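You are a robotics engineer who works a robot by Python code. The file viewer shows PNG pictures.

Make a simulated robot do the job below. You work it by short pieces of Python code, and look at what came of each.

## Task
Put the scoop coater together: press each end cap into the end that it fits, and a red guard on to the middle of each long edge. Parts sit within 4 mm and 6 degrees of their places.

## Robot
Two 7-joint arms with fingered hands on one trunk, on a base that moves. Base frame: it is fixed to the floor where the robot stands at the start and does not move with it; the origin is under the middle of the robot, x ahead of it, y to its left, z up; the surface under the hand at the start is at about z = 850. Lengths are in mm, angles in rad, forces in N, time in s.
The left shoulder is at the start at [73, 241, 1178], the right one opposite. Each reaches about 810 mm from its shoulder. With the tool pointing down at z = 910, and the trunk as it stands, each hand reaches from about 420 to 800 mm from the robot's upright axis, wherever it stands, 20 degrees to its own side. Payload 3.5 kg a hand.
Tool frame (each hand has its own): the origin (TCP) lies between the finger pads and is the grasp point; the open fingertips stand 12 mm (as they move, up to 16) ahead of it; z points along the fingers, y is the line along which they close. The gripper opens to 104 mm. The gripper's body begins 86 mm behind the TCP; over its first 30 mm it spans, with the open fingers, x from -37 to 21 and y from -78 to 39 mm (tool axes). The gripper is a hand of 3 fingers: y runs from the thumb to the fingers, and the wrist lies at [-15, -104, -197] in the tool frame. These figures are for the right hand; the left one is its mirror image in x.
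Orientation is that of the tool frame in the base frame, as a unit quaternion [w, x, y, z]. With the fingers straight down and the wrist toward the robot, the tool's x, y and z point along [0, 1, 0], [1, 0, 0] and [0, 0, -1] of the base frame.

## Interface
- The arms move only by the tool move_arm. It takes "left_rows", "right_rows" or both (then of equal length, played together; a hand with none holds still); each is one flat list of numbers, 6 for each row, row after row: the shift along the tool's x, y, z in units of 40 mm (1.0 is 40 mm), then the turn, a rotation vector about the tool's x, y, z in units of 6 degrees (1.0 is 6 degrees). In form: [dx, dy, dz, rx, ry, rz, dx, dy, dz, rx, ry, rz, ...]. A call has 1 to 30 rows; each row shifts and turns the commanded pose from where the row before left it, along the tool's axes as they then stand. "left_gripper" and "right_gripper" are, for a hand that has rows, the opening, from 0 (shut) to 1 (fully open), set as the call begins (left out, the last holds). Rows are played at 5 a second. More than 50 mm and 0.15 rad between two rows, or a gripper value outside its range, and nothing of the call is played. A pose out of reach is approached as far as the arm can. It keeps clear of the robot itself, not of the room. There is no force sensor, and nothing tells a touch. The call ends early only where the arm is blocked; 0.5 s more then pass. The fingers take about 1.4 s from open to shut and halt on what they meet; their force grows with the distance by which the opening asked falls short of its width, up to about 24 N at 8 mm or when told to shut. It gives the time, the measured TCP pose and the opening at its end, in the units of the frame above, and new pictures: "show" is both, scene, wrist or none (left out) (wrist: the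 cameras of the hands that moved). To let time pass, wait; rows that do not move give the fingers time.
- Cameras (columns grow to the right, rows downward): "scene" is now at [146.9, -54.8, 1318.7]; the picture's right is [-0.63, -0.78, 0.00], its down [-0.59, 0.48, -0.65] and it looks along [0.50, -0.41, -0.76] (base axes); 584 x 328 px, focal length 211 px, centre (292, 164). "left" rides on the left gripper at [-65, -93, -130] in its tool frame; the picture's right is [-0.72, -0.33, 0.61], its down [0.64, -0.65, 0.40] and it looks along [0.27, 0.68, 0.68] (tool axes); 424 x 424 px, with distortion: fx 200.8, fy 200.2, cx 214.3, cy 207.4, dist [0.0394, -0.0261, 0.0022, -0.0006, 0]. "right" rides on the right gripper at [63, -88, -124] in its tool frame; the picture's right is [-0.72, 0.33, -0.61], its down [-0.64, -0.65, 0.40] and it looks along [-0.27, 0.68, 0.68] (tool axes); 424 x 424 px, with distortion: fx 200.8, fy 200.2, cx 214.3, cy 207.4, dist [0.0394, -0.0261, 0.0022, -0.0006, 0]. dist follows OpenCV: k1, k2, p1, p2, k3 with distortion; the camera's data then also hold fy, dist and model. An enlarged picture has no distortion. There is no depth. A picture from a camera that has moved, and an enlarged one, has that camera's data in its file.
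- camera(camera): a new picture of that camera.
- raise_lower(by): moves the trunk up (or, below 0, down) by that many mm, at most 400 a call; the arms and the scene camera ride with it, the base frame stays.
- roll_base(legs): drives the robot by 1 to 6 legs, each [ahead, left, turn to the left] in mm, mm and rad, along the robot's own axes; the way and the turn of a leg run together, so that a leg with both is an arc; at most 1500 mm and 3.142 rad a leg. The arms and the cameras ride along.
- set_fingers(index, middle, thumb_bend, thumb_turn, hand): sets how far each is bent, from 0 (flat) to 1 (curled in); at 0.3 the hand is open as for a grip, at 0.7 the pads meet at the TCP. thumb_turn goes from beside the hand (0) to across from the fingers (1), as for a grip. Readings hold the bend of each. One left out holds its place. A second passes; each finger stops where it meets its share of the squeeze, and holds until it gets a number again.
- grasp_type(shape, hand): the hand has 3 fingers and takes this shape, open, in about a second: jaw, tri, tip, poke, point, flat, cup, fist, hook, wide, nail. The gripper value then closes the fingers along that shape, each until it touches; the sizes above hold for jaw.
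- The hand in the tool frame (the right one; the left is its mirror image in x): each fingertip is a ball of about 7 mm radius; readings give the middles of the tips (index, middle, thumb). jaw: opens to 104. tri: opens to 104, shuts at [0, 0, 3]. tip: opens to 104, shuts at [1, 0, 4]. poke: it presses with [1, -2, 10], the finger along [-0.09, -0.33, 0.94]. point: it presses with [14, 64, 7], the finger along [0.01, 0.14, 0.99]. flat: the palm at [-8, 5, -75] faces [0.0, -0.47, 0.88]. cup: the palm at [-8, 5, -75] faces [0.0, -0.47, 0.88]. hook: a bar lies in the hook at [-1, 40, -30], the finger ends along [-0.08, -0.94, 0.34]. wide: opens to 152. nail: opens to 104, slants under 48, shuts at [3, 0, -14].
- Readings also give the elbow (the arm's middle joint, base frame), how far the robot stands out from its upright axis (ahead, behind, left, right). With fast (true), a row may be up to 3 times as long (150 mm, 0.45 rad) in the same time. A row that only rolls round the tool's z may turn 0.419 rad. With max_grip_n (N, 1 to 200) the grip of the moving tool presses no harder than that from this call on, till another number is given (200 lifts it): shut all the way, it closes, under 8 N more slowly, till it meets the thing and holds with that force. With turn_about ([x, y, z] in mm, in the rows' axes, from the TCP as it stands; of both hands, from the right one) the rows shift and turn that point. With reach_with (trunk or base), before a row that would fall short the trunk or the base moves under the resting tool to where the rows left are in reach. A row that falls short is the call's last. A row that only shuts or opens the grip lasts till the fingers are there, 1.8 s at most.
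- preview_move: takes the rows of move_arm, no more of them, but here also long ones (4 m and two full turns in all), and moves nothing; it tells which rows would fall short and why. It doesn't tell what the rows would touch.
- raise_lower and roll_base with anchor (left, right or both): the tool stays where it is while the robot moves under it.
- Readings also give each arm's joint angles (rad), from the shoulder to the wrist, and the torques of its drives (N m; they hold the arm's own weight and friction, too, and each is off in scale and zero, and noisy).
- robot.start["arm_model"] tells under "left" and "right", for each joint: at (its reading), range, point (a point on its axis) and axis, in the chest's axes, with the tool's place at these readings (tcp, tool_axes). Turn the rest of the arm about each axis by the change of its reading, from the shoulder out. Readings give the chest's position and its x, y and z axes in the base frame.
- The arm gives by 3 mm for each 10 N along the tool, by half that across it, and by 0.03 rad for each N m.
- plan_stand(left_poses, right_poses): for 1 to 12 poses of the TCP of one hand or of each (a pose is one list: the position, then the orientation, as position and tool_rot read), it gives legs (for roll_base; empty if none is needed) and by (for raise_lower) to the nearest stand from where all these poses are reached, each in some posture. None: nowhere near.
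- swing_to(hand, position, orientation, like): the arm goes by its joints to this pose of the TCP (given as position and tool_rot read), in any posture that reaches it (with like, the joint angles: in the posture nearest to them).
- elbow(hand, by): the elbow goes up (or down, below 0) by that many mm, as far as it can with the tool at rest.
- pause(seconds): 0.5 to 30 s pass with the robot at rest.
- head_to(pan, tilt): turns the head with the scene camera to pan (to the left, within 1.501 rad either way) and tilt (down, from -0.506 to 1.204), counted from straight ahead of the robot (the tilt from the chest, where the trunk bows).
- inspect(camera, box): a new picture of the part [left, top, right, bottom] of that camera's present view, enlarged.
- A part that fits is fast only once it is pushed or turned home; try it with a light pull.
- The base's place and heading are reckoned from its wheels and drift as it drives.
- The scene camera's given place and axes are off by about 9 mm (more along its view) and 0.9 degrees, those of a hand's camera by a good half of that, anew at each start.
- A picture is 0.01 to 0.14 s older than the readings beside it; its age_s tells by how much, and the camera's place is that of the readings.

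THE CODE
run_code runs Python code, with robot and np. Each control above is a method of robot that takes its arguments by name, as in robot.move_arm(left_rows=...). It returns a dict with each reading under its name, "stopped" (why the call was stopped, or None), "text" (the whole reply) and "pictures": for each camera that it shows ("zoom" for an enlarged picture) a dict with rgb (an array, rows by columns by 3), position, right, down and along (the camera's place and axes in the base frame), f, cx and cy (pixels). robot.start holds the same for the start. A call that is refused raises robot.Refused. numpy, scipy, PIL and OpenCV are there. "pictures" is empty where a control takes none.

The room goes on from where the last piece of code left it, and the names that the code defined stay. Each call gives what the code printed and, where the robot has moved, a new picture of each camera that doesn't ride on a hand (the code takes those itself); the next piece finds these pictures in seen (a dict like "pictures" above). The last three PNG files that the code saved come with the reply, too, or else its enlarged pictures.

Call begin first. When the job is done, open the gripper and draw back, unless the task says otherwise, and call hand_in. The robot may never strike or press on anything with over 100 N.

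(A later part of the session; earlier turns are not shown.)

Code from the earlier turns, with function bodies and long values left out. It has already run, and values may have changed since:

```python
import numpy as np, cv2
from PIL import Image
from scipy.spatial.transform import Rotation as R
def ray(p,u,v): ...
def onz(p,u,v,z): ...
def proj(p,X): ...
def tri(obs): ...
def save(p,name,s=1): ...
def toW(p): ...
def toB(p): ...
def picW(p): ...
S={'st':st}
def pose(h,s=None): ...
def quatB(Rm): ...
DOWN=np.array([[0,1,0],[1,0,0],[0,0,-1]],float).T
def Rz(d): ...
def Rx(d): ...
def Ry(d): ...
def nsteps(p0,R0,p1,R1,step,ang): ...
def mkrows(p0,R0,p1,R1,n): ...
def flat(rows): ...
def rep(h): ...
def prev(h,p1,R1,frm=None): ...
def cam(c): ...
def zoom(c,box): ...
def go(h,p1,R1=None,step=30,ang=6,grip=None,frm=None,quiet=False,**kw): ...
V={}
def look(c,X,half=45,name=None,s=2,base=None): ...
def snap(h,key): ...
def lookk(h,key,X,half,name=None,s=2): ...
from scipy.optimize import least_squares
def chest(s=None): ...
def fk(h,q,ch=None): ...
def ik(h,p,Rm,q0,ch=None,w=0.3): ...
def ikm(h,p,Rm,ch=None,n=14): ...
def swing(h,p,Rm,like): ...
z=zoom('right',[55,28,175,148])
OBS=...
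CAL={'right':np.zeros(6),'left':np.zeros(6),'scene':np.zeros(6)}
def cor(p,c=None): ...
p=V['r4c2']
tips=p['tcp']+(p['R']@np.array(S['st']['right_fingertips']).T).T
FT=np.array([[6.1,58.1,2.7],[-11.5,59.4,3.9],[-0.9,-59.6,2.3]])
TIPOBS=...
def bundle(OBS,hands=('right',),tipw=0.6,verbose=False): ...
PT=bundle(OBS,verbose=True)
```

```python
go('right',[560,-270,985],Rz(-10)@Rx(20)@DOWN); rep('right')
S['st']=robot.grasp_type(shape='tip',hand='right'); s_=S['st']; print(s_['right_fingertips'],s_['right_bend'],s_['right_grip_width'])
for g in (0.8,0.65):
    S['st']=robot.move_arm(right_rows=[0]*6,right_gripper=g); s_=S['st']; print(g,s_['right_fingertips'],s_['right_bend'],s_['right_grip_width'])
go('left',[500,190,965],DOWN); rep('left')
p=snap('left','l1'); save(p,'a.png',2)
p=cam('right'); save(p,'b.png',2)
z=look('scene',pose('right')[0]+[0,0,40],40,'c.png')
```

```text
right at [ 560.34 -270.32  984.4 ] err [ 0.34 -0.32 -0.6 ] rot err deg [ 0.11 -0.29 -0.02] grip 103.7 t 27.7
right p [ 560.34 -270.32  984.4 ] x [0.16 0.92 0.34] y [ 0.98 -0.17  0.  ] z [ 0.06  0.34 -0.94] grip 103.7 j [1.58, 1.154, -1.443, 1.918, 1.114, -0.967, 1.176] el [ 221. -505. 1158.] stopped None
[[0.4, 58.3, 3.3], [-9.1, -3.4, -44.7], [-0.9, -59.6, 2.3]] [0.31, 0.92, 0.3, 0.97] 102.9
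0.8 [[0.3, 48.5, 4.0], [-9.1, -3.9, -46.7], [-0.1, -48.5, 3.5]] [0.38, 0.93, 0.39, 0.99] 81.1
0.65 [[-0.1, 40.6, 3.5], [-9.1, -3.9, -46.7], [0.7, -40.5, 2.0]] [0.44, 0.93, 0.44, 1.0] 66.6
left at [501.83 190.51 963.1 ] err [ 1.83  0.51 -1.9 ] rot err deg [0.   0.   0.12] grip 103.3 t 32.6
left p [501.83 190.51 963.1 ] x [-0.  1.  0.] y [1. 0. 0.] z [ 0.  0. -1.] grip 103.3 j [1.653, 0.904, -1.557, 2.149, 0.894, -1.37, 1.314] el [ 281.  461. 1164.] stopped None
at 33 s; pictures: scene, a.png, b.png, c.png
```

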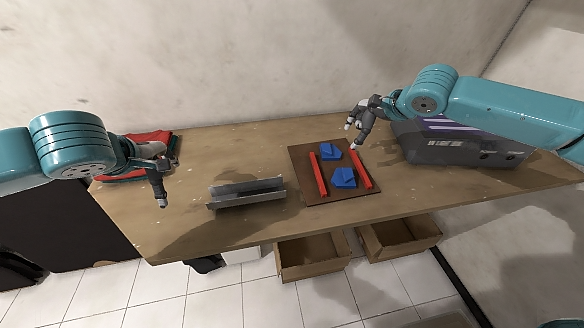

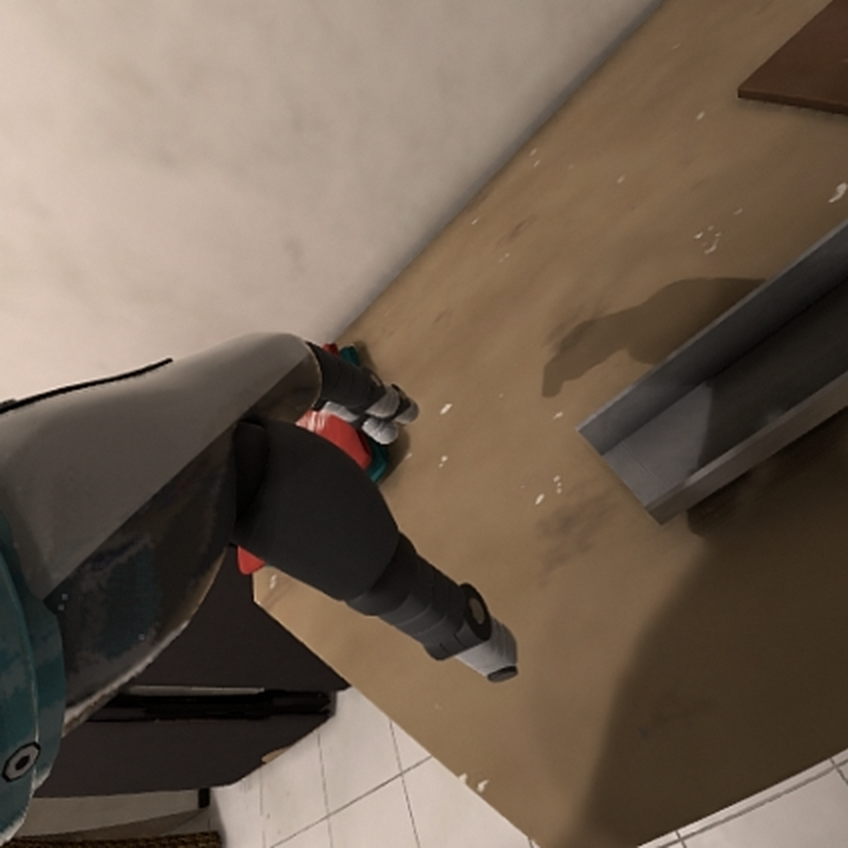

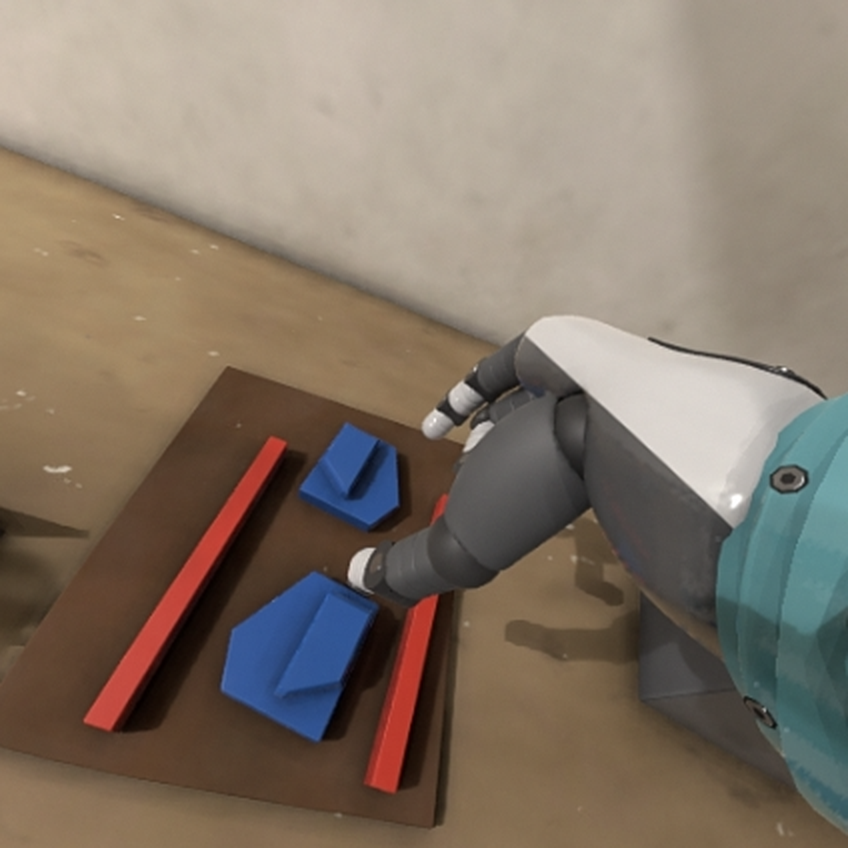

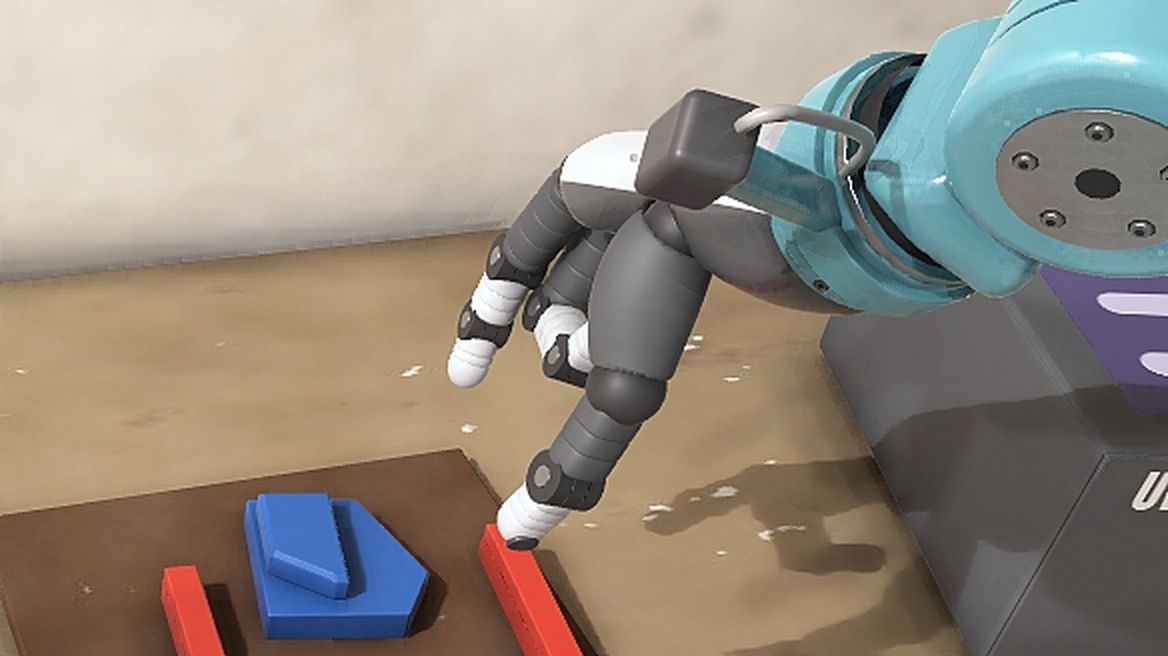

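```python
def zk(h,key,box,name):
    z=zoom(h,box); z['hand']=h
    if h!='scene': z['tcp'],z['R']=pose(h)
    V[key]=z; save(z,name,2); return z
zk('left','l1t',[275,185,365,275],'a.png')
zk('left','l1f',[150,165,226,241],'b.png')
zk('left','l1th',[205,280,281,356],'c.png')
print(S['st']['left_fingertips'])
```

```text
[[-5.6, 58.0, 3.6], [11.3, 59.0, 3.6], [0.3, -59.1, 2.1]]
at 33 s; pictures: a.png, b.png, c.png
```

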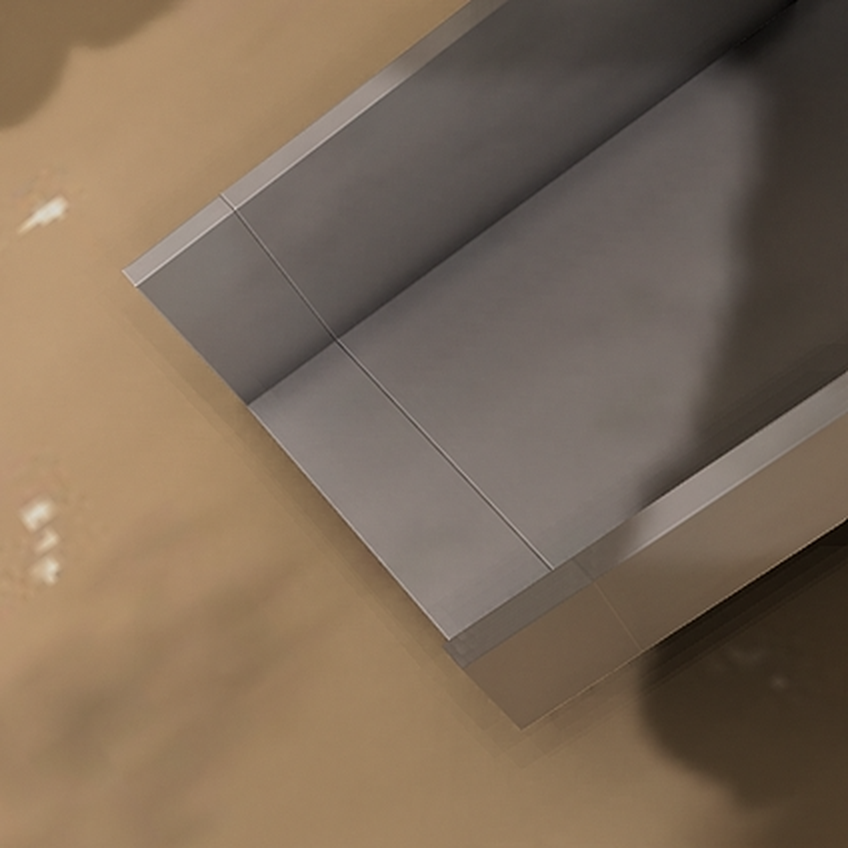

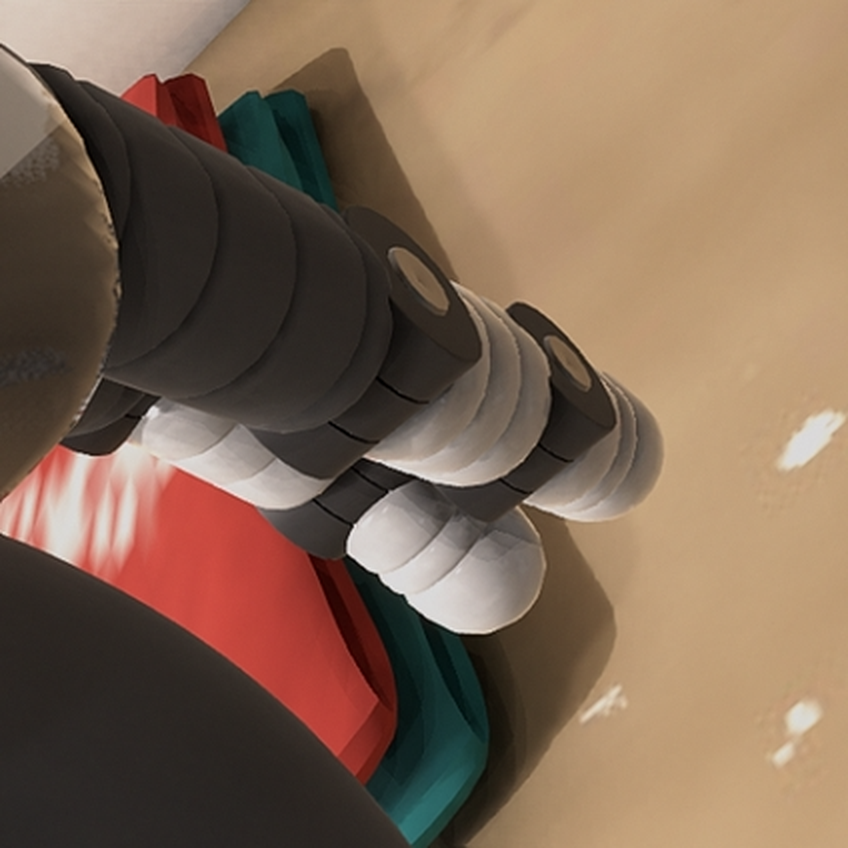

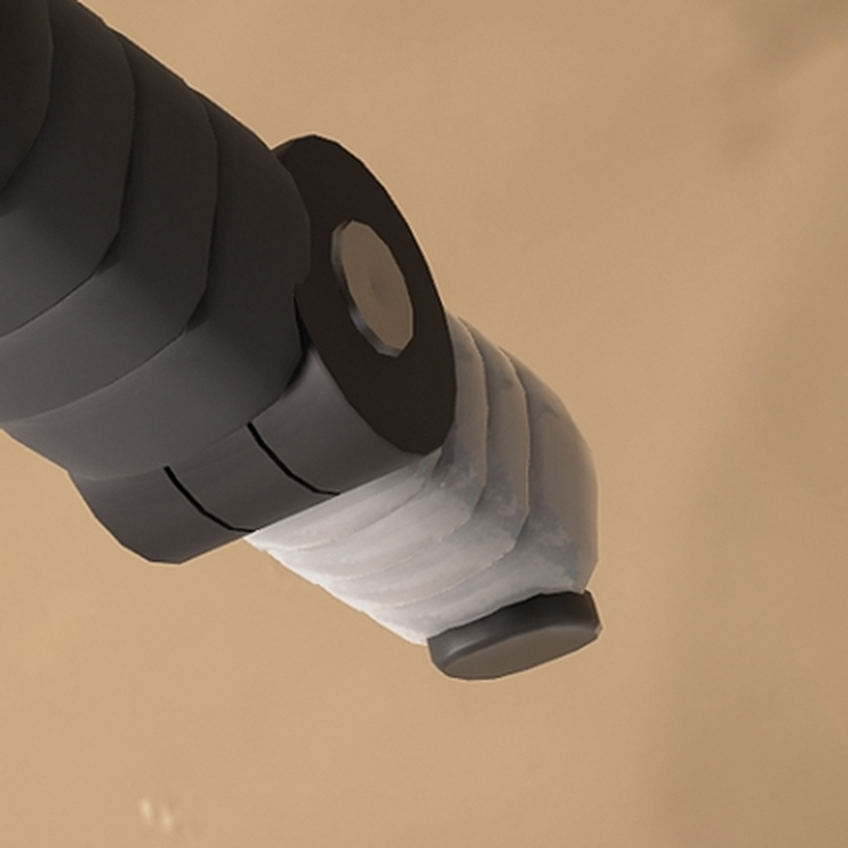

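```python
go('left',[575,190,940],Rz(-40)@Rx(-25)@DOWN); rep('left')
p=snap('left','l2'); save(p,'a.png',2)
lookk('left','l2t',[520,120,880],55,'b.png')
lookk('left','l2r',[520,-68,880],36,'c.png')
```

```text
left at [574.27 189.93 941.2 ] err [-0.73 -0.07  1.2 ] rot err deg [-0.26 -0.11 -0.2 ] grip 103.3 t 34.7
left p [574.27 189.93 941.2 ] x [ 0.59  0.69 -0.42] y [ 0.76 -0.65  0.  ] z [-0.27 -0.33 -0.91] grip 103.3 j [1.461, 0.794, -1.358, 1.295, 1.97, -1.009, -0.25] el [ 301.  438. 1121.] stopped None
at 35 s; pictures: scene, a.png, b.png, c.png
```

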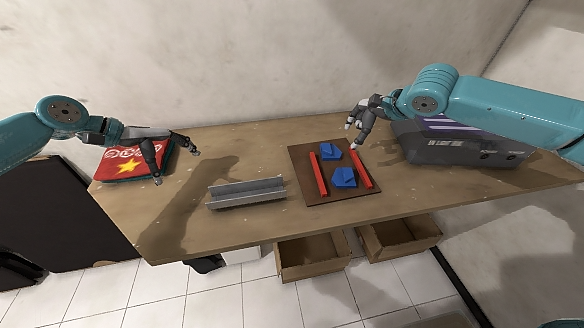

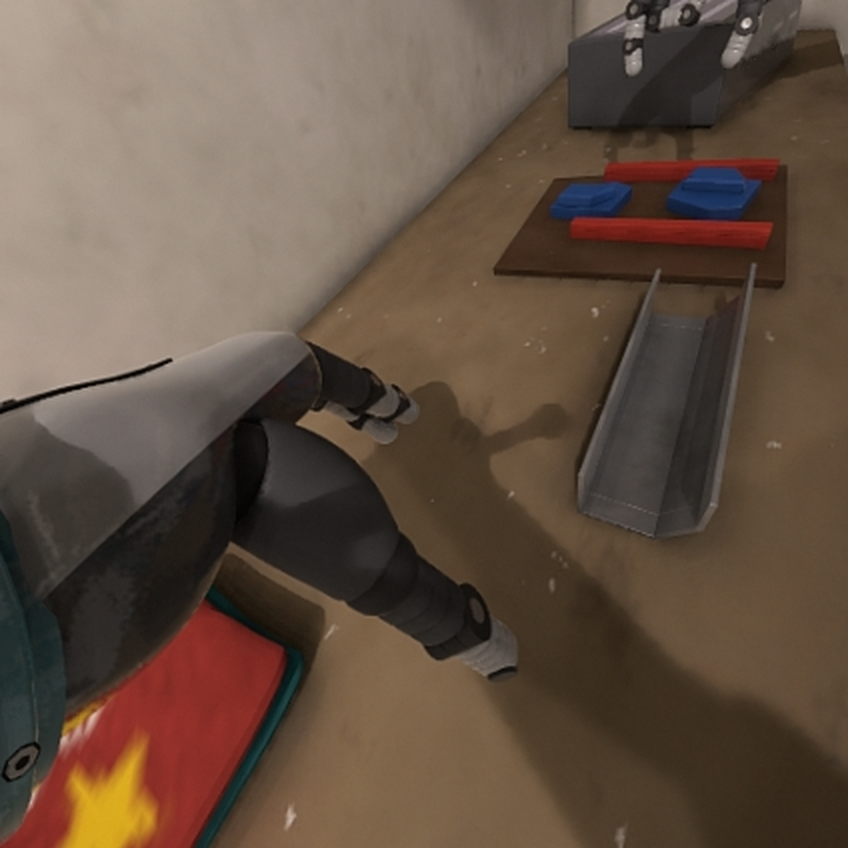

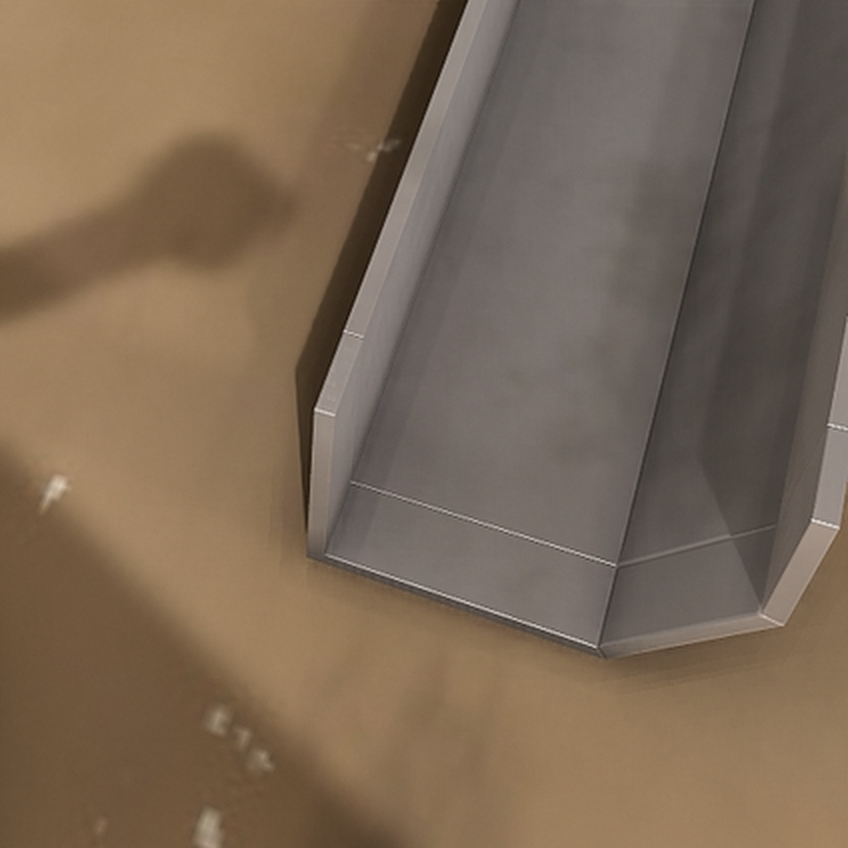

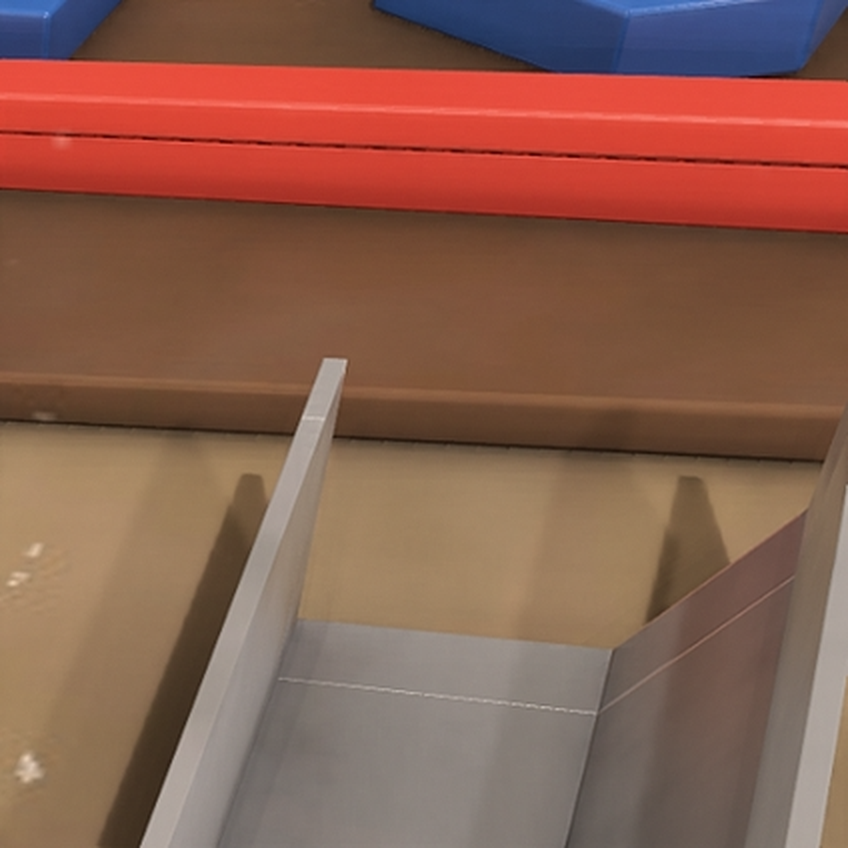

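```python
zk('left','l2tray',[275,45,400,170],'a.png')
zk('left','l2h',[305,0,385,80],'b.png')
OBS.update({
'r2t':dict(RNo=(264,587),RNi=(286,567),RKo=(224,677),RSi=(322,624),RFFi=(557,407),RFi=(646,261),RFo=(662,248)),
'r5t':dict(RNo=(93,451),RNi=(109,461),RKo=(78,563),RSi=(165,697),RFFi=(360,795),RFi=(411,670),RFo=(425,676),LNo=(446,51),LNi=(458,59),LKi=(429,152),LSi=(462,270),LFi=(644,242),LFo=(655,248)),
'l1t':dict(LFo=(122,271),LFi=(135,286),LFFi=(248,405),LNi=(442,644),LNo=(462,668),LKo=(522,731)),
'l2t':dict(LFo=(314,409),LFi=(335,415),LFFi=(326,554),LSi=(598,648),LKi=(760,614),LKo=(783,626),LNi=(811,521),LNo=(839,527)),
'l2r':dict(RFo=(324,358),RFi=(347,360),RFFi=(298,620),RSi=(611,650)),
's1t':dict(LFo=(139,284),LFi=(141,293),LFFi=(184,392),LNi=(111,459),LNo=(113,470),LKo=(146,532),RFo=(954,163),RFi=(956,170),RFFi=(959,272),RNi=(995,319),RNo=(997,329),RKo=(997,395))})
V['s1t']['hand']='scene'
LT=np.array([[-5.6,58.0,3.6],[11.3,59.0,3.6],[0.3,-59.1,2.1]])
TIPOBS+=[('l1f',LT[0],596,452),('l1f',LT[1],474,562),('l1th',LT[2],500,522)]
PT=bundle(OBS,hands=('right','left','scene'))
for n,X in PT.items(): print(n,X)
```

```text
rms 0.6956527224703242
right [  4.17  -0.13 -19.08  -0.52   0.39   0.07] +- [0.54 0.35 0.28 0.07 0.11 0.05]
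left [-1.53 -1.63 -4.68  0.31  0.6  -0.14] +- [0.82 0.85 0.74 0.2  0.19 0.16]
scene [  3.45   8.36 -21.98   0.24   0.6   -0.25] +- [3.46 3.31 1.48 0.33 0.34 0.13]
A1 [ 598.59 -214.92  872.19]
A2 [ 472.55 -274.36  871.55]
Ab1 [ 598.56 -215.    859.01]
Ab2 [ 472.56 -274.08  858.33]
B2 [ 537.89 -287.54  875.36]
C1 [ 657.86 -271.57  873.05]
C2 [ 548.64 -243.6   874.36]
D1 [ 608.96 -284.91  874.01]
D2 [ 509.01 -212.69  872.5 ]
E1 [ 588.49 -268.96  872.98]
E2 [ 483.64 -219.97  872.79]
Eb1 [ 588.44 -269.29  860.71]
G1L [ 629.19 -181.05  874.84]
G1R [ 628.34 -193.44  875.16]
LFFi [527.69 126.39 851.74]
LFi [527.67 126.38 892.39]
LFo [530.41 126.68 892.71]
LKi [473.2  126.42 874.85]
LKo [470.92 126.41 874.14]
LNi [473.4  126.68 900.58]
LNo [470.59 126.38 900.38]
LSi [488.82 126.68 851.39]
RFFi [527.48 -73.19 851.83]
RFi [527.6  -73.35 892.89]
RFo [530.2  -73.3  893.03]
RKo [470.61 -73.14 874.12]
RNi [472.98 -73.39 901.17]
RNo [470.32 -73.32 901.07]
RSi [488.72 -73.19 851.52]
at 35 s; pictures: a.png, b.png
```

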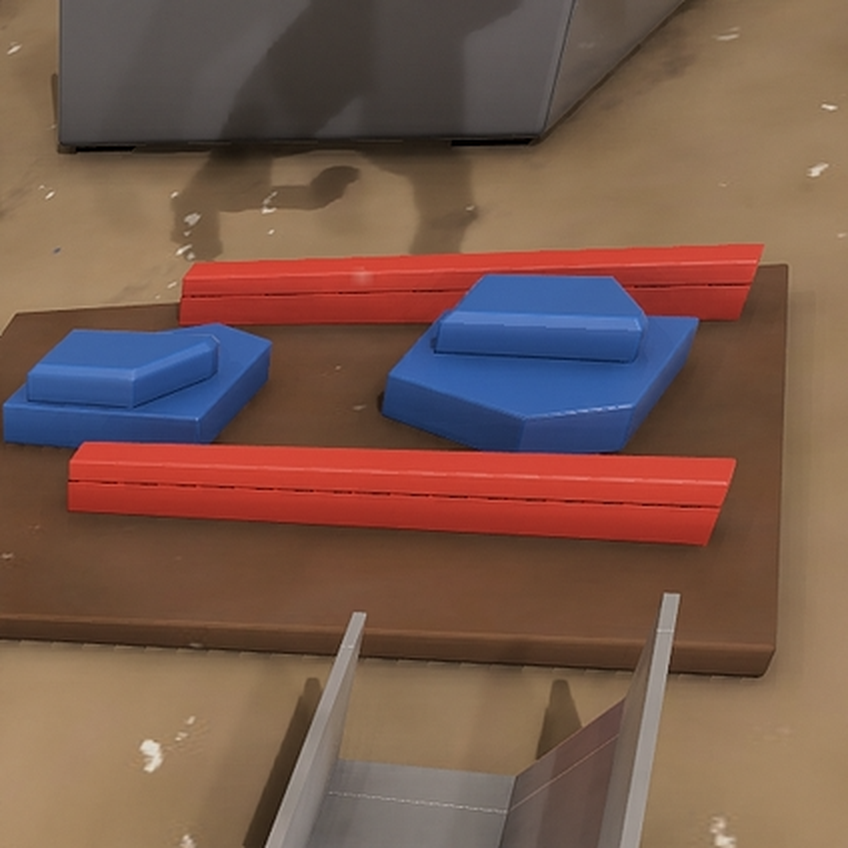

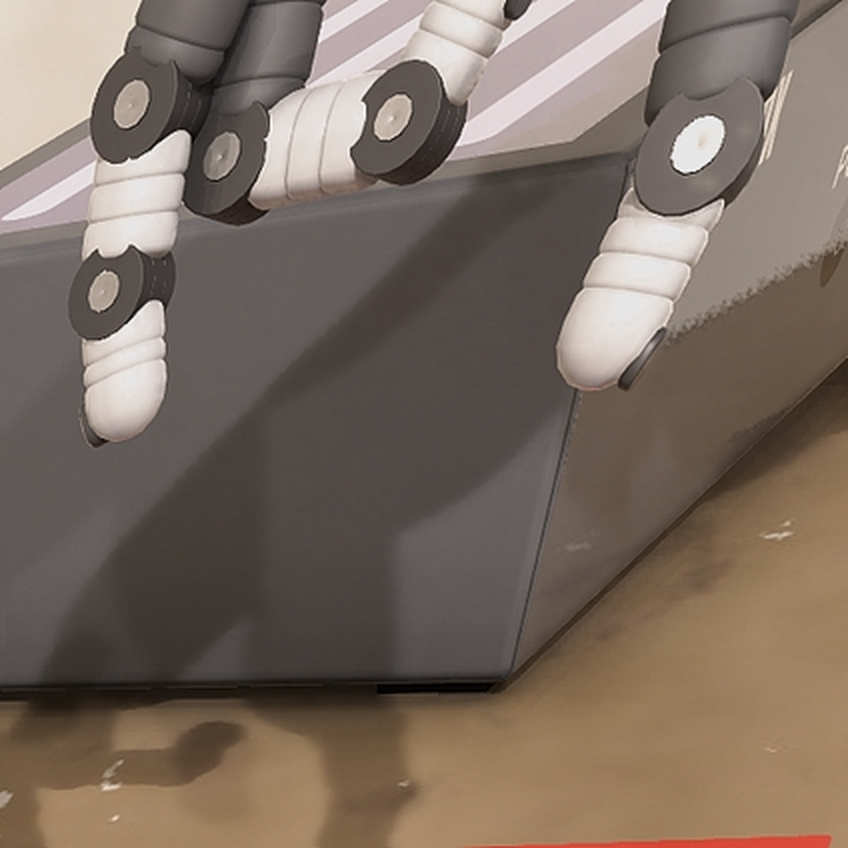

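```python
OBS['r3c2'].update(Pfb=(674,393),Pft=(526,236),Pnb=(388,648),Sfb=(701,385),Sft=(531,223),Snb=(388,665))
OBS['r5c2'].update(Pft=(456,562),Pfb=(280,780),Sft=(490,576),Sfb=(301,812))
OBS['r1c2'].update(Pfb=(789,441),Pnb=(627,612),Snb=(626,632))
OBS['r4c2'].update(Pnb=(612,524),Snb=(624,546))
OBS['r3c1'].update(Qnt=(439,556),Qft=(738,352),Qb=(400,613))
OBS['r4c1'].update(Qnt=(389,470),Qft=(560,231),Qb=(399,547))
OBS['r5c1'].update(Qnt=(275,379),Qft=(612,535),Qb=(220,405))
OBS['r1c1'].update(Qb=(391,578))
OBS['l2tray']=dict(G1L=(73,460),G1R=(82,442),G1nL=(734,477),G1nR=(737,459),G2fL=(186,278),G2fR=(193,263),G2nR=(765,244),A2=(699,318),D2=(523,419),E2=(636,405),C2=(388,380),A1=(206,413),D1=(221,323),E1=(272,342))
OBS['r1']=dict(G1nL=(24,474),G1nR=(53,494),G2fL=(428,422),G2fR=(440,430),G2nL=(288,635),G2nR=(318,651))
OBS['r3']=dict(G2fL=(333,469),G2fR=(347,482),G2nL=(86,774),G2nR=(114,796))
OBS['r4']=dict(G1nL=(192,661),G1nR=(217,675),G2nL=(436,767),G2nR=(465,780))
OBS['r5']=dict(G2fL=(260,661),G2fR=(253,692))
OBS['r2g']=dict(G1nL=(360,428),G1nR=(474,505))
def grp(k): return k[:2]
def bundle2(OBS,hands=('right','left','scene'),verbose=False):
    names=sorted({n for o in OBS.values() for n in o if sum(n in oo for oo in OBS.values())>1})
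    X0=[tri([(cor(V[k]),o[n][0]/2,o[n][1]/2) for k,o in OBS.items() if n in o])[0] for n in names]
    G=sorted({grp(k) for k in OBS}); nh=len(hands); ng=len(G)
    rays={}
    for k,o in OBS.items():
        p=V[k]; A=np.array([p['right'],p['down'],p['along']]).T; u,_,vt=np.linalg.svd(A); A=u@vt
        ns=[n for n in o if n in names]
        rays[k]=(A,[names.index(n) for n in ns],np.array([A.T@ray(p,o[n][0]/2,o[n][1]/2)[1] for n in ns]),0.3 if len(k)>2 else 0.8)
    def f(x,lab=None):
        cs={h:x[6*i:6*i+6] for i,h in enumerate(hands)}; gs=x[6*nh:6*nh+6*ng].reshape(-1,6); X=x[6*(nh+ng):].reshape(-1,3); r=[]
        for k,(A,idx,D,sg) in rays.items():
            c=cs[V[k]['hand']]+gs[G.index(grp(k))]; oo=V[k]['position']+A@c[:3]; d=D@(A@R.from_rotvec(np.radians(c[3:])).as_matrix()).T
            e=np.cross(X[idx]-oo,d); r.append(e.ravel()/sg)
            if lab is not None: lab+=[(k,names[i],round(float(np.linalg.norm(ee)),2)) for i,ee in zip(idx,e)]
        for k,t,u,v in TIPOBS:
            p=cor(V[k],cs.get(V[k]['hand'])); oo,d=ray(p,u/2,v/2); r.append(np.cross(p['tcp']+p['R']@t-oo,d)/0.6)
        for h in hands: r.append(cs[h]/np.array([5,5,20,.7,.7,.7])/(2 if h=='scene' else 1))
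        r.append((gs/np.array([.7,.7,.7,.15,.15,.15])).ravel())
        return np.concatenate(r)
    o=least_squares(f,np.r_[np.ravel([CAL[h] for h in hands]),np.zeros(6*ng),np.ravel(X0)],loss='soft_l1',max_nfev=15)
    lab=[]; f(o.x,lab); print('rms',np.sqrt(np.mean([l[2]**2 for l in lab])),[l for l in lab if l[2]>0.8])
    for i,h in enumerate(hands): CAL[h]=o.x[6*i:6*i+6]; print(h,CAL[h])
    for i,g in enumerate(G): print(g,o.x[6*nh+6*i:6*nh+6*i+6])
    return dict(zip(names,o.x[6*(nh+ng):].reshape(-1,3)))
PT=bundle2(OBS)
for n,X in PT.items(): print(n,X)
up2=PT['E2']-PT['A2']; up2[2]=0; up2/=np.linalg.norm(up2); u2=np.array([up2[1],-up2[0],0])
up1=PT['E1']-PT['A1']; up1[2]=0; up1/=np.linalg.norm(up1); u1=np.array([-up1[1],up1[0],0])
print('yaw',np.degrees(np.arctan2(u1[1],u1[0])),np.degrees(np.arctan2(u2[1],u2[0])))
for n in 'B2 C2 D2 E2 Ab2 Pfb Pft Pnb Sfb Sft Snb'.split(): d=PT[n]-PT['A2']; print(n,np.array([d@u2,d@up2,d[2]]))
for n in 'C1 D1 E1 Ab1 Qnt Qft Qb'.split(): d=PT[n]-PT['A1']; print(n,np.array([d@u1,d@up1,d[2]]))
```

```text
rms 0.4752354342309904 [('r1c2', 'C2', 0.86), ('r3c2', 'B2', 1.56), ('r2c2', 'B2', 1.44), ('l2tray', 'A1', 1.28), ('r1', 'G1nR', 0.82), ('r1', 'G2fL', 1.27), ('r1', 'G2fR', 1.92), ('r3', 'G2fL', 1.42), ('r3', 'G2fR', 1.52), ('r4', 'G1nR', 2.9), ('r4', 'G2nR', 0.84)]
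right [  4.84   0.21 -19.17  -0.37   0.48   0.12]
left [-1.87 -1.81 -3.94  0.38  0.58 -0.29]
scene [  3.85   6.76 -22.82   0.26   0.6   -0.4 ]
l1 [ 0.37  0.01 -0.03 -0.02  0.04 -0.01]
l2 [-0.1  -0.04 -0.33  0.03 -0.02 -0.04]
r1 [-0.16  0.26 -0.24 -0.16 -0.02 -0.04]
r2 [ 0.35 -0.26  0.29  0.06  0.06 -0.05]
r3 [-0.29 -0.24  0.24  0.09 -0.04  0.08]
r4 [-0.45 -0.31 -0.06  0.08 -0.06  0.08]
r5 [-0.23  0.5  -0.19 -0.15 -0.02  0.01]
s1 [ 0.02  0.03 -0.01  0.    0.01 -0.  ]
A1 [ 598.63 -215.62  874.16]
A2 [ 473.05 -274.63  873.24]
Ab1 [ 598.94 -215.43  860.62]
Ab2 [ 472.96 -274.29  860.37]
B2 [ 537.87 -287.48  877.7 ]
C1 [ 659.   -272.1   872.77]
C2 [ 549.87 -243.72  871.61]
D1 [ 609.85 -285.47  873.53]
D2 [ 509.64 -213.13  872.79]
E1 [ 589.33 -269.46  872.93]
E2 [ 484.09 -220.35  873.04]
Eb1 [ 589.42 -269.76  860.13]
G1L [ 629.56 -181.71  876.23]
G1R [ 629.23 -193.92  876.06]
G1nL [ 460.49 -170.72  877.51]
G1nR [ 460.22 -183.79  875.75]
G2fL [ 629.54 -317.11  876.73]
G2fR [ 630.25 -330.08  876.83]
G2nL [ 462.07 -303.14  865.  ]
G2nR [ 460.7  -316.26  876.73]
LFFi [528.36 125.87 852.28]
LFi [528.54 125.98 892.75]
LFo [531.28 126.28 893.07]
LKi [474.27 125.78 875.47]
LKo [471.63 125.86 874.65]
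LNi [474.26 126.23 901.01]
LNo [471.46 125.92 900.82]
LSi [489.87 126.01 852.04]
Pfb [ 530.73 -281.8   885.94]
Pft [ 536.04 -256.84  887.71]
Pnb [ 497.49 -275.16  884.45]
Qb [ 601.19 -247.62  874.01]
Qft [ 651.06 -255.05  885.01]
Qnt [ 603.41 -246.89  886.59]
RFFi [528.72 -74.09 852.7 ]
RFi [528.84 -74.2  893.68]
RFo [531.45 -74.15 893.82]
RKo [471.81 -74.09 874.96]
RNi [474.15 -74.32 901.97]
RNo [471.49 -74.25 901.87]
RSi [490.02 -74.12 852.44]
Sfb [ 533.45 -284.    882.4 ]
Sft [ 539.19 -255.76  880.52]
Snb [ 496.26 -276.81  882.12]
yaw -9.799322968639501 -11.49544611692567
B2 [66.08  0.33  4.46]
C2 [69.12 45.6  -1.63]
D2 [23.6  67.56 -0.45]
E2 [ 0.   55.39 -0.2 ]
Ab2 [ -0.15   0.31 -12.86]
Pfb [57.95  4.47 12.71]
Pft [58.19 29.99 14.47]
Pnb [24.06  4.35 11.21]
Sfb [61.06  2.86  9.16]
Sft [61.05 31.68  7.28]
Snb [23.18  2.5   8.88]
C1 [69.1  45.38 -1.39]
D1 [22.95 66.92 -0.63]
E1 [-0.   54.64 -1.24]
Ab1 [  0.27  -0.23 -13.55]
Qnt [10.03 30.01 12.43]
Qft [58.37 29.93 10.84]
Qb [ 7.97 31.1  -0.16]
at 35 s; pictures: none, as the robot has not moved
```

```python
for h,nm,p,Rm in[('right','c1 pick45',[626.5,-257,871],Rz(-10)@Rx(45)@DOWN),('right','c1 put45',[501,-90,886],Rx(-45)@DOWN),('right','c1 put40',[501,-90,886],Rx(-40)@DOWN),
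                 ('right','c2 pick',[513,-248,871],Rz(-11.3)@Rx(-45)@DOWN),('right','c2 put',[501,143,886],Rx(45)@DOWN),
                 ('left','c2 pick',[513,-248,871],Rz(-11.3)@Rx(-45)@DOWN),('left','c2 put',[501,143,886],Rx(45)@DOWN)]:
    for q0 in([1.6,0.3,-1.8,1.7,0.8,-1.5,1.3],[0.7,0.1,-0.7,1.6,-0.4,-1.5,0.3]):
        q,e,m,el=ik(h,np.array(p,float),Rm,np.array(q0)); print(h,nm,q,'err %.1f margin %.2f'%(e,m),el.round())
def prevpath(h,wps,frm=None):
    p0,R0=frm or pose(h); rows=[]
    for p1,R1 in wps:
        p1=np.array(p1,float); rows+=mkrows(p0,R0,p1,R1,nsteps(p0,R0,p1,R1,70,12)); p0,R0=p1,R1
    print(len(rows),robot.preview_move(**{h+'_rows':flat(rows)})['text'])
Rp=Rz(-10)@Rx(45)@DOWN
prevpath('right',[([626.5,-257,930],Rp),([626.5,-257,871],Rp),([626.5,-257,970],Rp),([560,-170,970],DOWN),([501,-100,960],Rx(-45)@DOWN),([501,-90,886],Rx(-45)@DOWN)])
```

```text
right c1 pick45 [ 0.96  0.9  -0.98  1.38  1.5  -0.51  0.59] err 0.0 margin 1.13 [ 232. -461. 1047.]
right c1 pick45 [ 0.65  0.58 -0.26  1.38  1.14 -0.92  0.43] err 0.0 margin 0.98 [ 220. -399.  967.]
right c1 put45 [ 1.76 -0.04 -2.1   1.58  0.97 -1.78  1.43] err 0.0 margin 0.22 [ 373. -203. 1176.]
right c1 put45 [ 0.61 -0.24 -0.74  1.58 -0.87 -1.86  0.13] err 0.0 margin 0.15 [ 220. -150.  929.]
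right c1 put40 [ 1.78  0.02 -2.07  1.64  0.96 -1.74  1.47] err 0.0 margin 0.27 [ 374. -219. 1181.]
right c1 put40 [ 0.61 -0.22 -0.71  1.64 -0.8  -1.86  0.15] err 0.0 margin 0.15 [ 220. -156.  927.]
right c2 pick [ 1.73  0.38 -2.12  1.73  0.82 -1.77  1.42] err 0.0 margin 0.24 [ 361. -329. 1166.]
right c2 pick [ 0.51 -0.08 -0.38  1.73 -0.89 -1.71 -0.  ] err 0.0 margin 0.29 [ 202. -204.  906.]
right c2 put [ 0.92  0.16 -1.17  1.68  0.29 -0.96  1.62] err 0.0 margin 0.56 [ 290. -262.  968.]
right c2 put [ 0.88  0.15 -1.13  1.68  0.28 -0.97  1.58] err 0.0 margin 0.55 [ 284. -257.  961.]
left c2 pick [ 1.15 -0.13 -1.39  1.13  0.57 -0.63  1.51] err 0.0 margin 0.27 [ 324.  173. 1023.]
left c2 pick [ 1.15 -0.13 -1.39  1.13  0.57 -0.63  1.51] err 0.0 margin 0.27 [ 324.  173. 1023.]
left c2 put [ 1.8   0.11 -2.14  1.73  0.93 -1.76  1.46] err 0.0 margin 0.25 [ 375.  249. 1187.]
left c2 put [ 0.53 -0.17 -0.63  1.73 -0.89 -1.79  0.01] err 0.0 margin 0.22 [203. 174. 912.]
16 every row is in reach
right fingertips at the last pose, as now bent (base frame): [[445.0, -320.0, 882.0], [410.0, -279.0, 924.0], [366.0, -297.0, 883.0]]
at 35 s; pictures: scene
```

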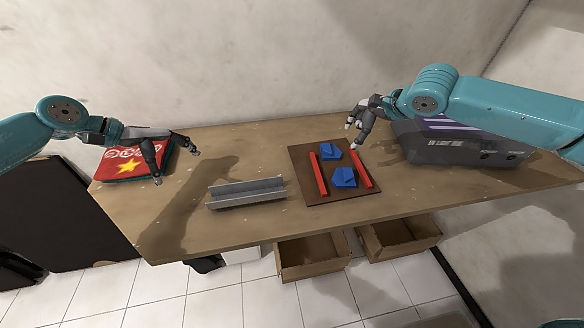

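```python
def fine(h,p1,R1=None,tol=0.5,n=2,**kw):
    R1=pose(h)[1] if R1 is None else R1
    go(h,p1,R1,quiet=True,**kw)
    for i in range(n):
        p,Rm=pose(h)
        if S['st']['stopped']: break
        if np.linalg.norm(p-p1)<tol and np.degrees(np.linalg.norm(R.from_matrix(Rm@R1.T).as_rotvec()))<0.25: break
        if np.linalg.norm(p-p1)>5: print('large error, no correction'); break
        go(h,p1,R1,quiet=True)
    p,Rm=pose(h); print(h,'at',p,'err',p-p1,'rot err',np.degrees(R.from_matrix(Rm@R1.T).as_rotvec()),'grip',S['st'][h+'_grip_width'],'t',S['st']['t'])
def tipsW(h):
    p,Rm=pose(h); return p+(Rm@np.array(S['st'][h+'_fingertips']).T).T
def mark(p,pts,name,s=2,lines=(),col=(0,255,0),circ=None):
    im=np.array(Image.fromarray(p['rgb']).resize((int(p['rgb'].shape[1]*s),int(p['rgb'].shape[0]*s)),Image.LANCZOS)); q=cor(p)
    for X in pts:
        u,v=proj(q,X)[0]*s
        if abs(u)<1e4 and abs(v)<1e4: cv2.circle(im,(int(u),int(v)),3,col,-1)
    for a,b in lines:
        uv=proj(q,np.linspace(a,b,8))*s
        if np.abs(uv).max()<1e4: cv2.polylines(im,[uv.round().astype(np.int32)],False,col,1,cv2.LINE_AA)
    Image.fromarray(im).save(name)
yaw1=-10.0; u1=Rz(yaw1)@[1,0,0]; up1=Rz(yaw1)@[0,-1,0]
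A1=np.array([598.6,-215.4,873.])
pin1=A1+34.4*u1+34*up1; pin1[2]=869
Rp1=Rz(yaw1)@Rx(45)@DOWN
tcp1=pin1-3.5*Rp1[:,2]
go('right',tcp1+[0,0,70],Rp1,grip=0.88)
fine('right',tcp1+[0,0,30],Rp1,step=15); rep('right'); print(tipsW('right'))
z=lookk('right','tmp',pin1+[0,0,10],70); mark(z,list(tipsW('right'))+[PT[k] for k in('A1','C1','D1','E1')]+[pin1-34.4*u1],'a.png')
z=lookk('scene','tmp',pin1+[0,0,10],28); mark(z,list(tipsW('right'))+[PT[k] for k in('A1','C1','D1','E1')]+[pin1-34.4*u1],'b.png')
```

```text
right at [ 625.52 -257.74  939.4 ] err [-0.63 -0.45 -2.07] rot err deg [-0.12  0.1  -0.16] grip 93.9 t 36.2
right at [ 627.3  -255.91  902.4 ] err [1.16 1.38 0.93] rot err [-0.23  0.11  0.45] grip 93.9 t 38.2
right p [ 627.3  -255.91  902.4 ] x [0.12 0.7  0.7 ] y [ 0.99 -0.17 -0.  ] z [ 0.12  0.69 -0.71] grip 93.9 j [1.253, 0.997, -1.363, 1.443, 1.642, -0.407, 0.672] el [ 244. -477. 1100.] stopped None
[[ 679.84 -261.83  898.3 ]
 [ 616.96 -294.07  929.16]
 [ 574.38 -245.01  900.05]]
at 38 s; pictures: scene, a.png, b.png
```

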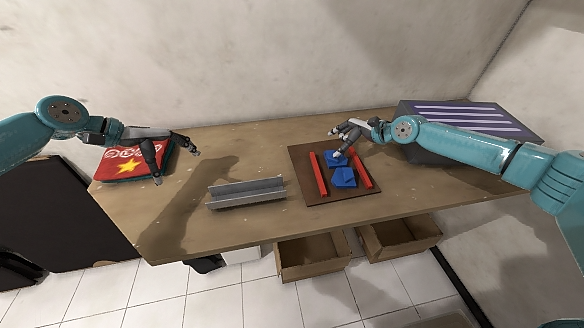

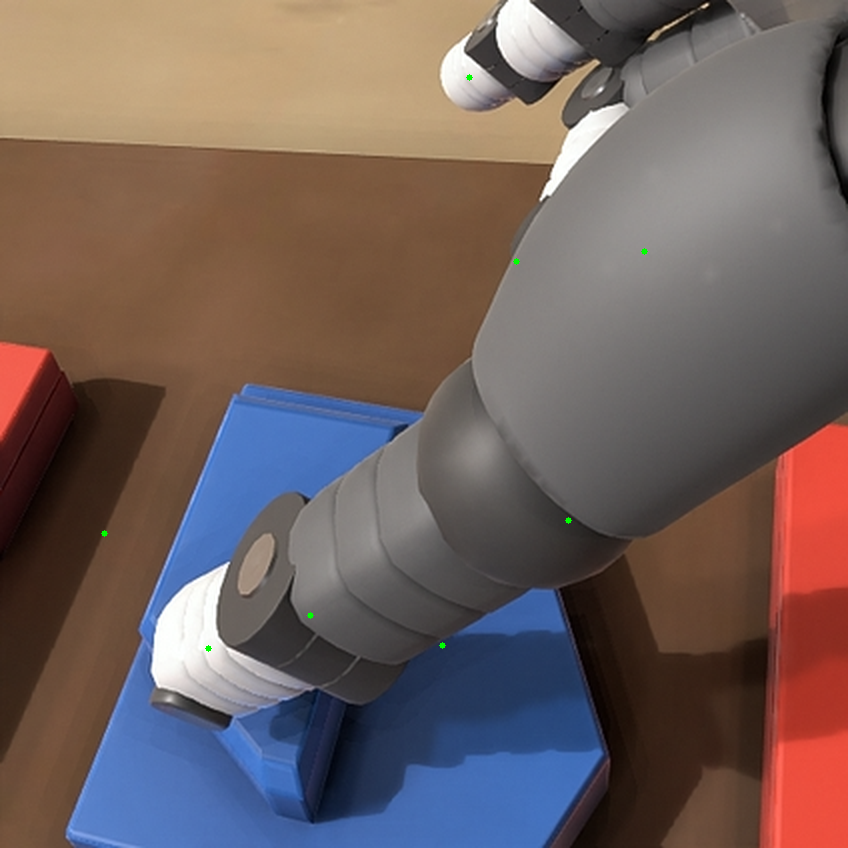

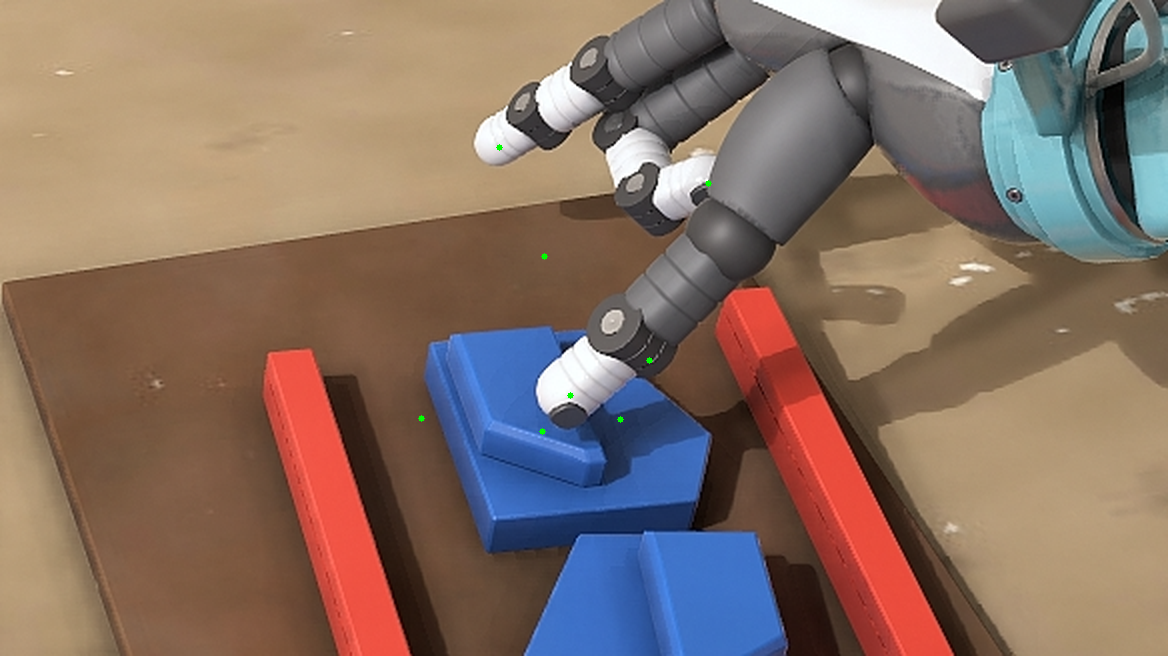

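```python
print(S['st']['text'])
go('right',[590,-330,975],DOWN,step=20)
p=snap('right','r6'); allp=[PT[k] for k in PT if k[0] in 'ABCDEG' and 'b' not in k]
mark(p,allp,'a.png')
z=lookk('right','r6c1',[590,-245,872],52); mark(z,allp,'b.png')
z=lookk('scene','s2',[540,-100,870],55); mark(z,list(PT.values()),'c.png')
```

```text
t: 38.2
left_position: [550.9, -55.3, 939.4]
left_tool_rot: [0.065, 0.932, 0.291, -0.207]
left_grip_width: 103.3
left_shape: jaw
left_bend: [0.3, 0.3, 0.3, 0.97]
left_fingertips: [[-5.6, 58.0, 3.6], [11.3, 59.0, 3.6], [0.3, -59.1, 2.1]]
left_joint angles: [1.461, 0.794, -1.36, 1.297, 1.967, -1.007, -0.246]
left_joint torques: [13.88, 1.21, 7.93, 0.25, 0.37, 0.31, 0.05]
left_elbow: [347.4, 255.4, 1122.1]
right_position: [486.0, -499.6, 902.4]
right_tool_rot: [-0.206, 0.778, 0.499, 0.32]
right_grip_width: 93.9
right_shape: tip
right_bend: [0.33, 0.93, 0.35, 0.98]
right_fingertips: [[-0.8, 52.8, 4.9], [-9.1, -3.9, -46.7], [-0.3, -54.0, 3.1]]
right_joint angles: [1.253, 0.997, -1.363, 1.443, 1.642, -0.407, 0.672]
right_joint torques: [12.48, 3.75, 5.7, 0.55, 0.19, 0.66, 0.05]
right_elbow: [58.8, -613.1, 1100.1]
right joints allow a turn about the tool's z of: [0.0, 0.0]
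trunk travel left (down, up): [-275.0, 479.0]
robot x, y, heading: [-53.2, -89.4, -0.263]
stands out: [690.0, 240.0, 504.0, 544.0]
chest position: [-2.1, -101.8, 1180.3]
chest axes: [[0.9547, -0.2575, -0.1492], [0.2604, 0.9655, 0.0], [0.1441, -0.0388, 0.9888]]
head pan, tilt: [-0.199, 0.799]
right at [ 589.35 -331.89  974.9 ] err [-0.65 -1.89 -0.1 ] rot err deg [ 0.09 -0.07 -0.05] grip 93.9 t 40.2
at 40 s; pictures: scene, a.png, b.png, c.png
```

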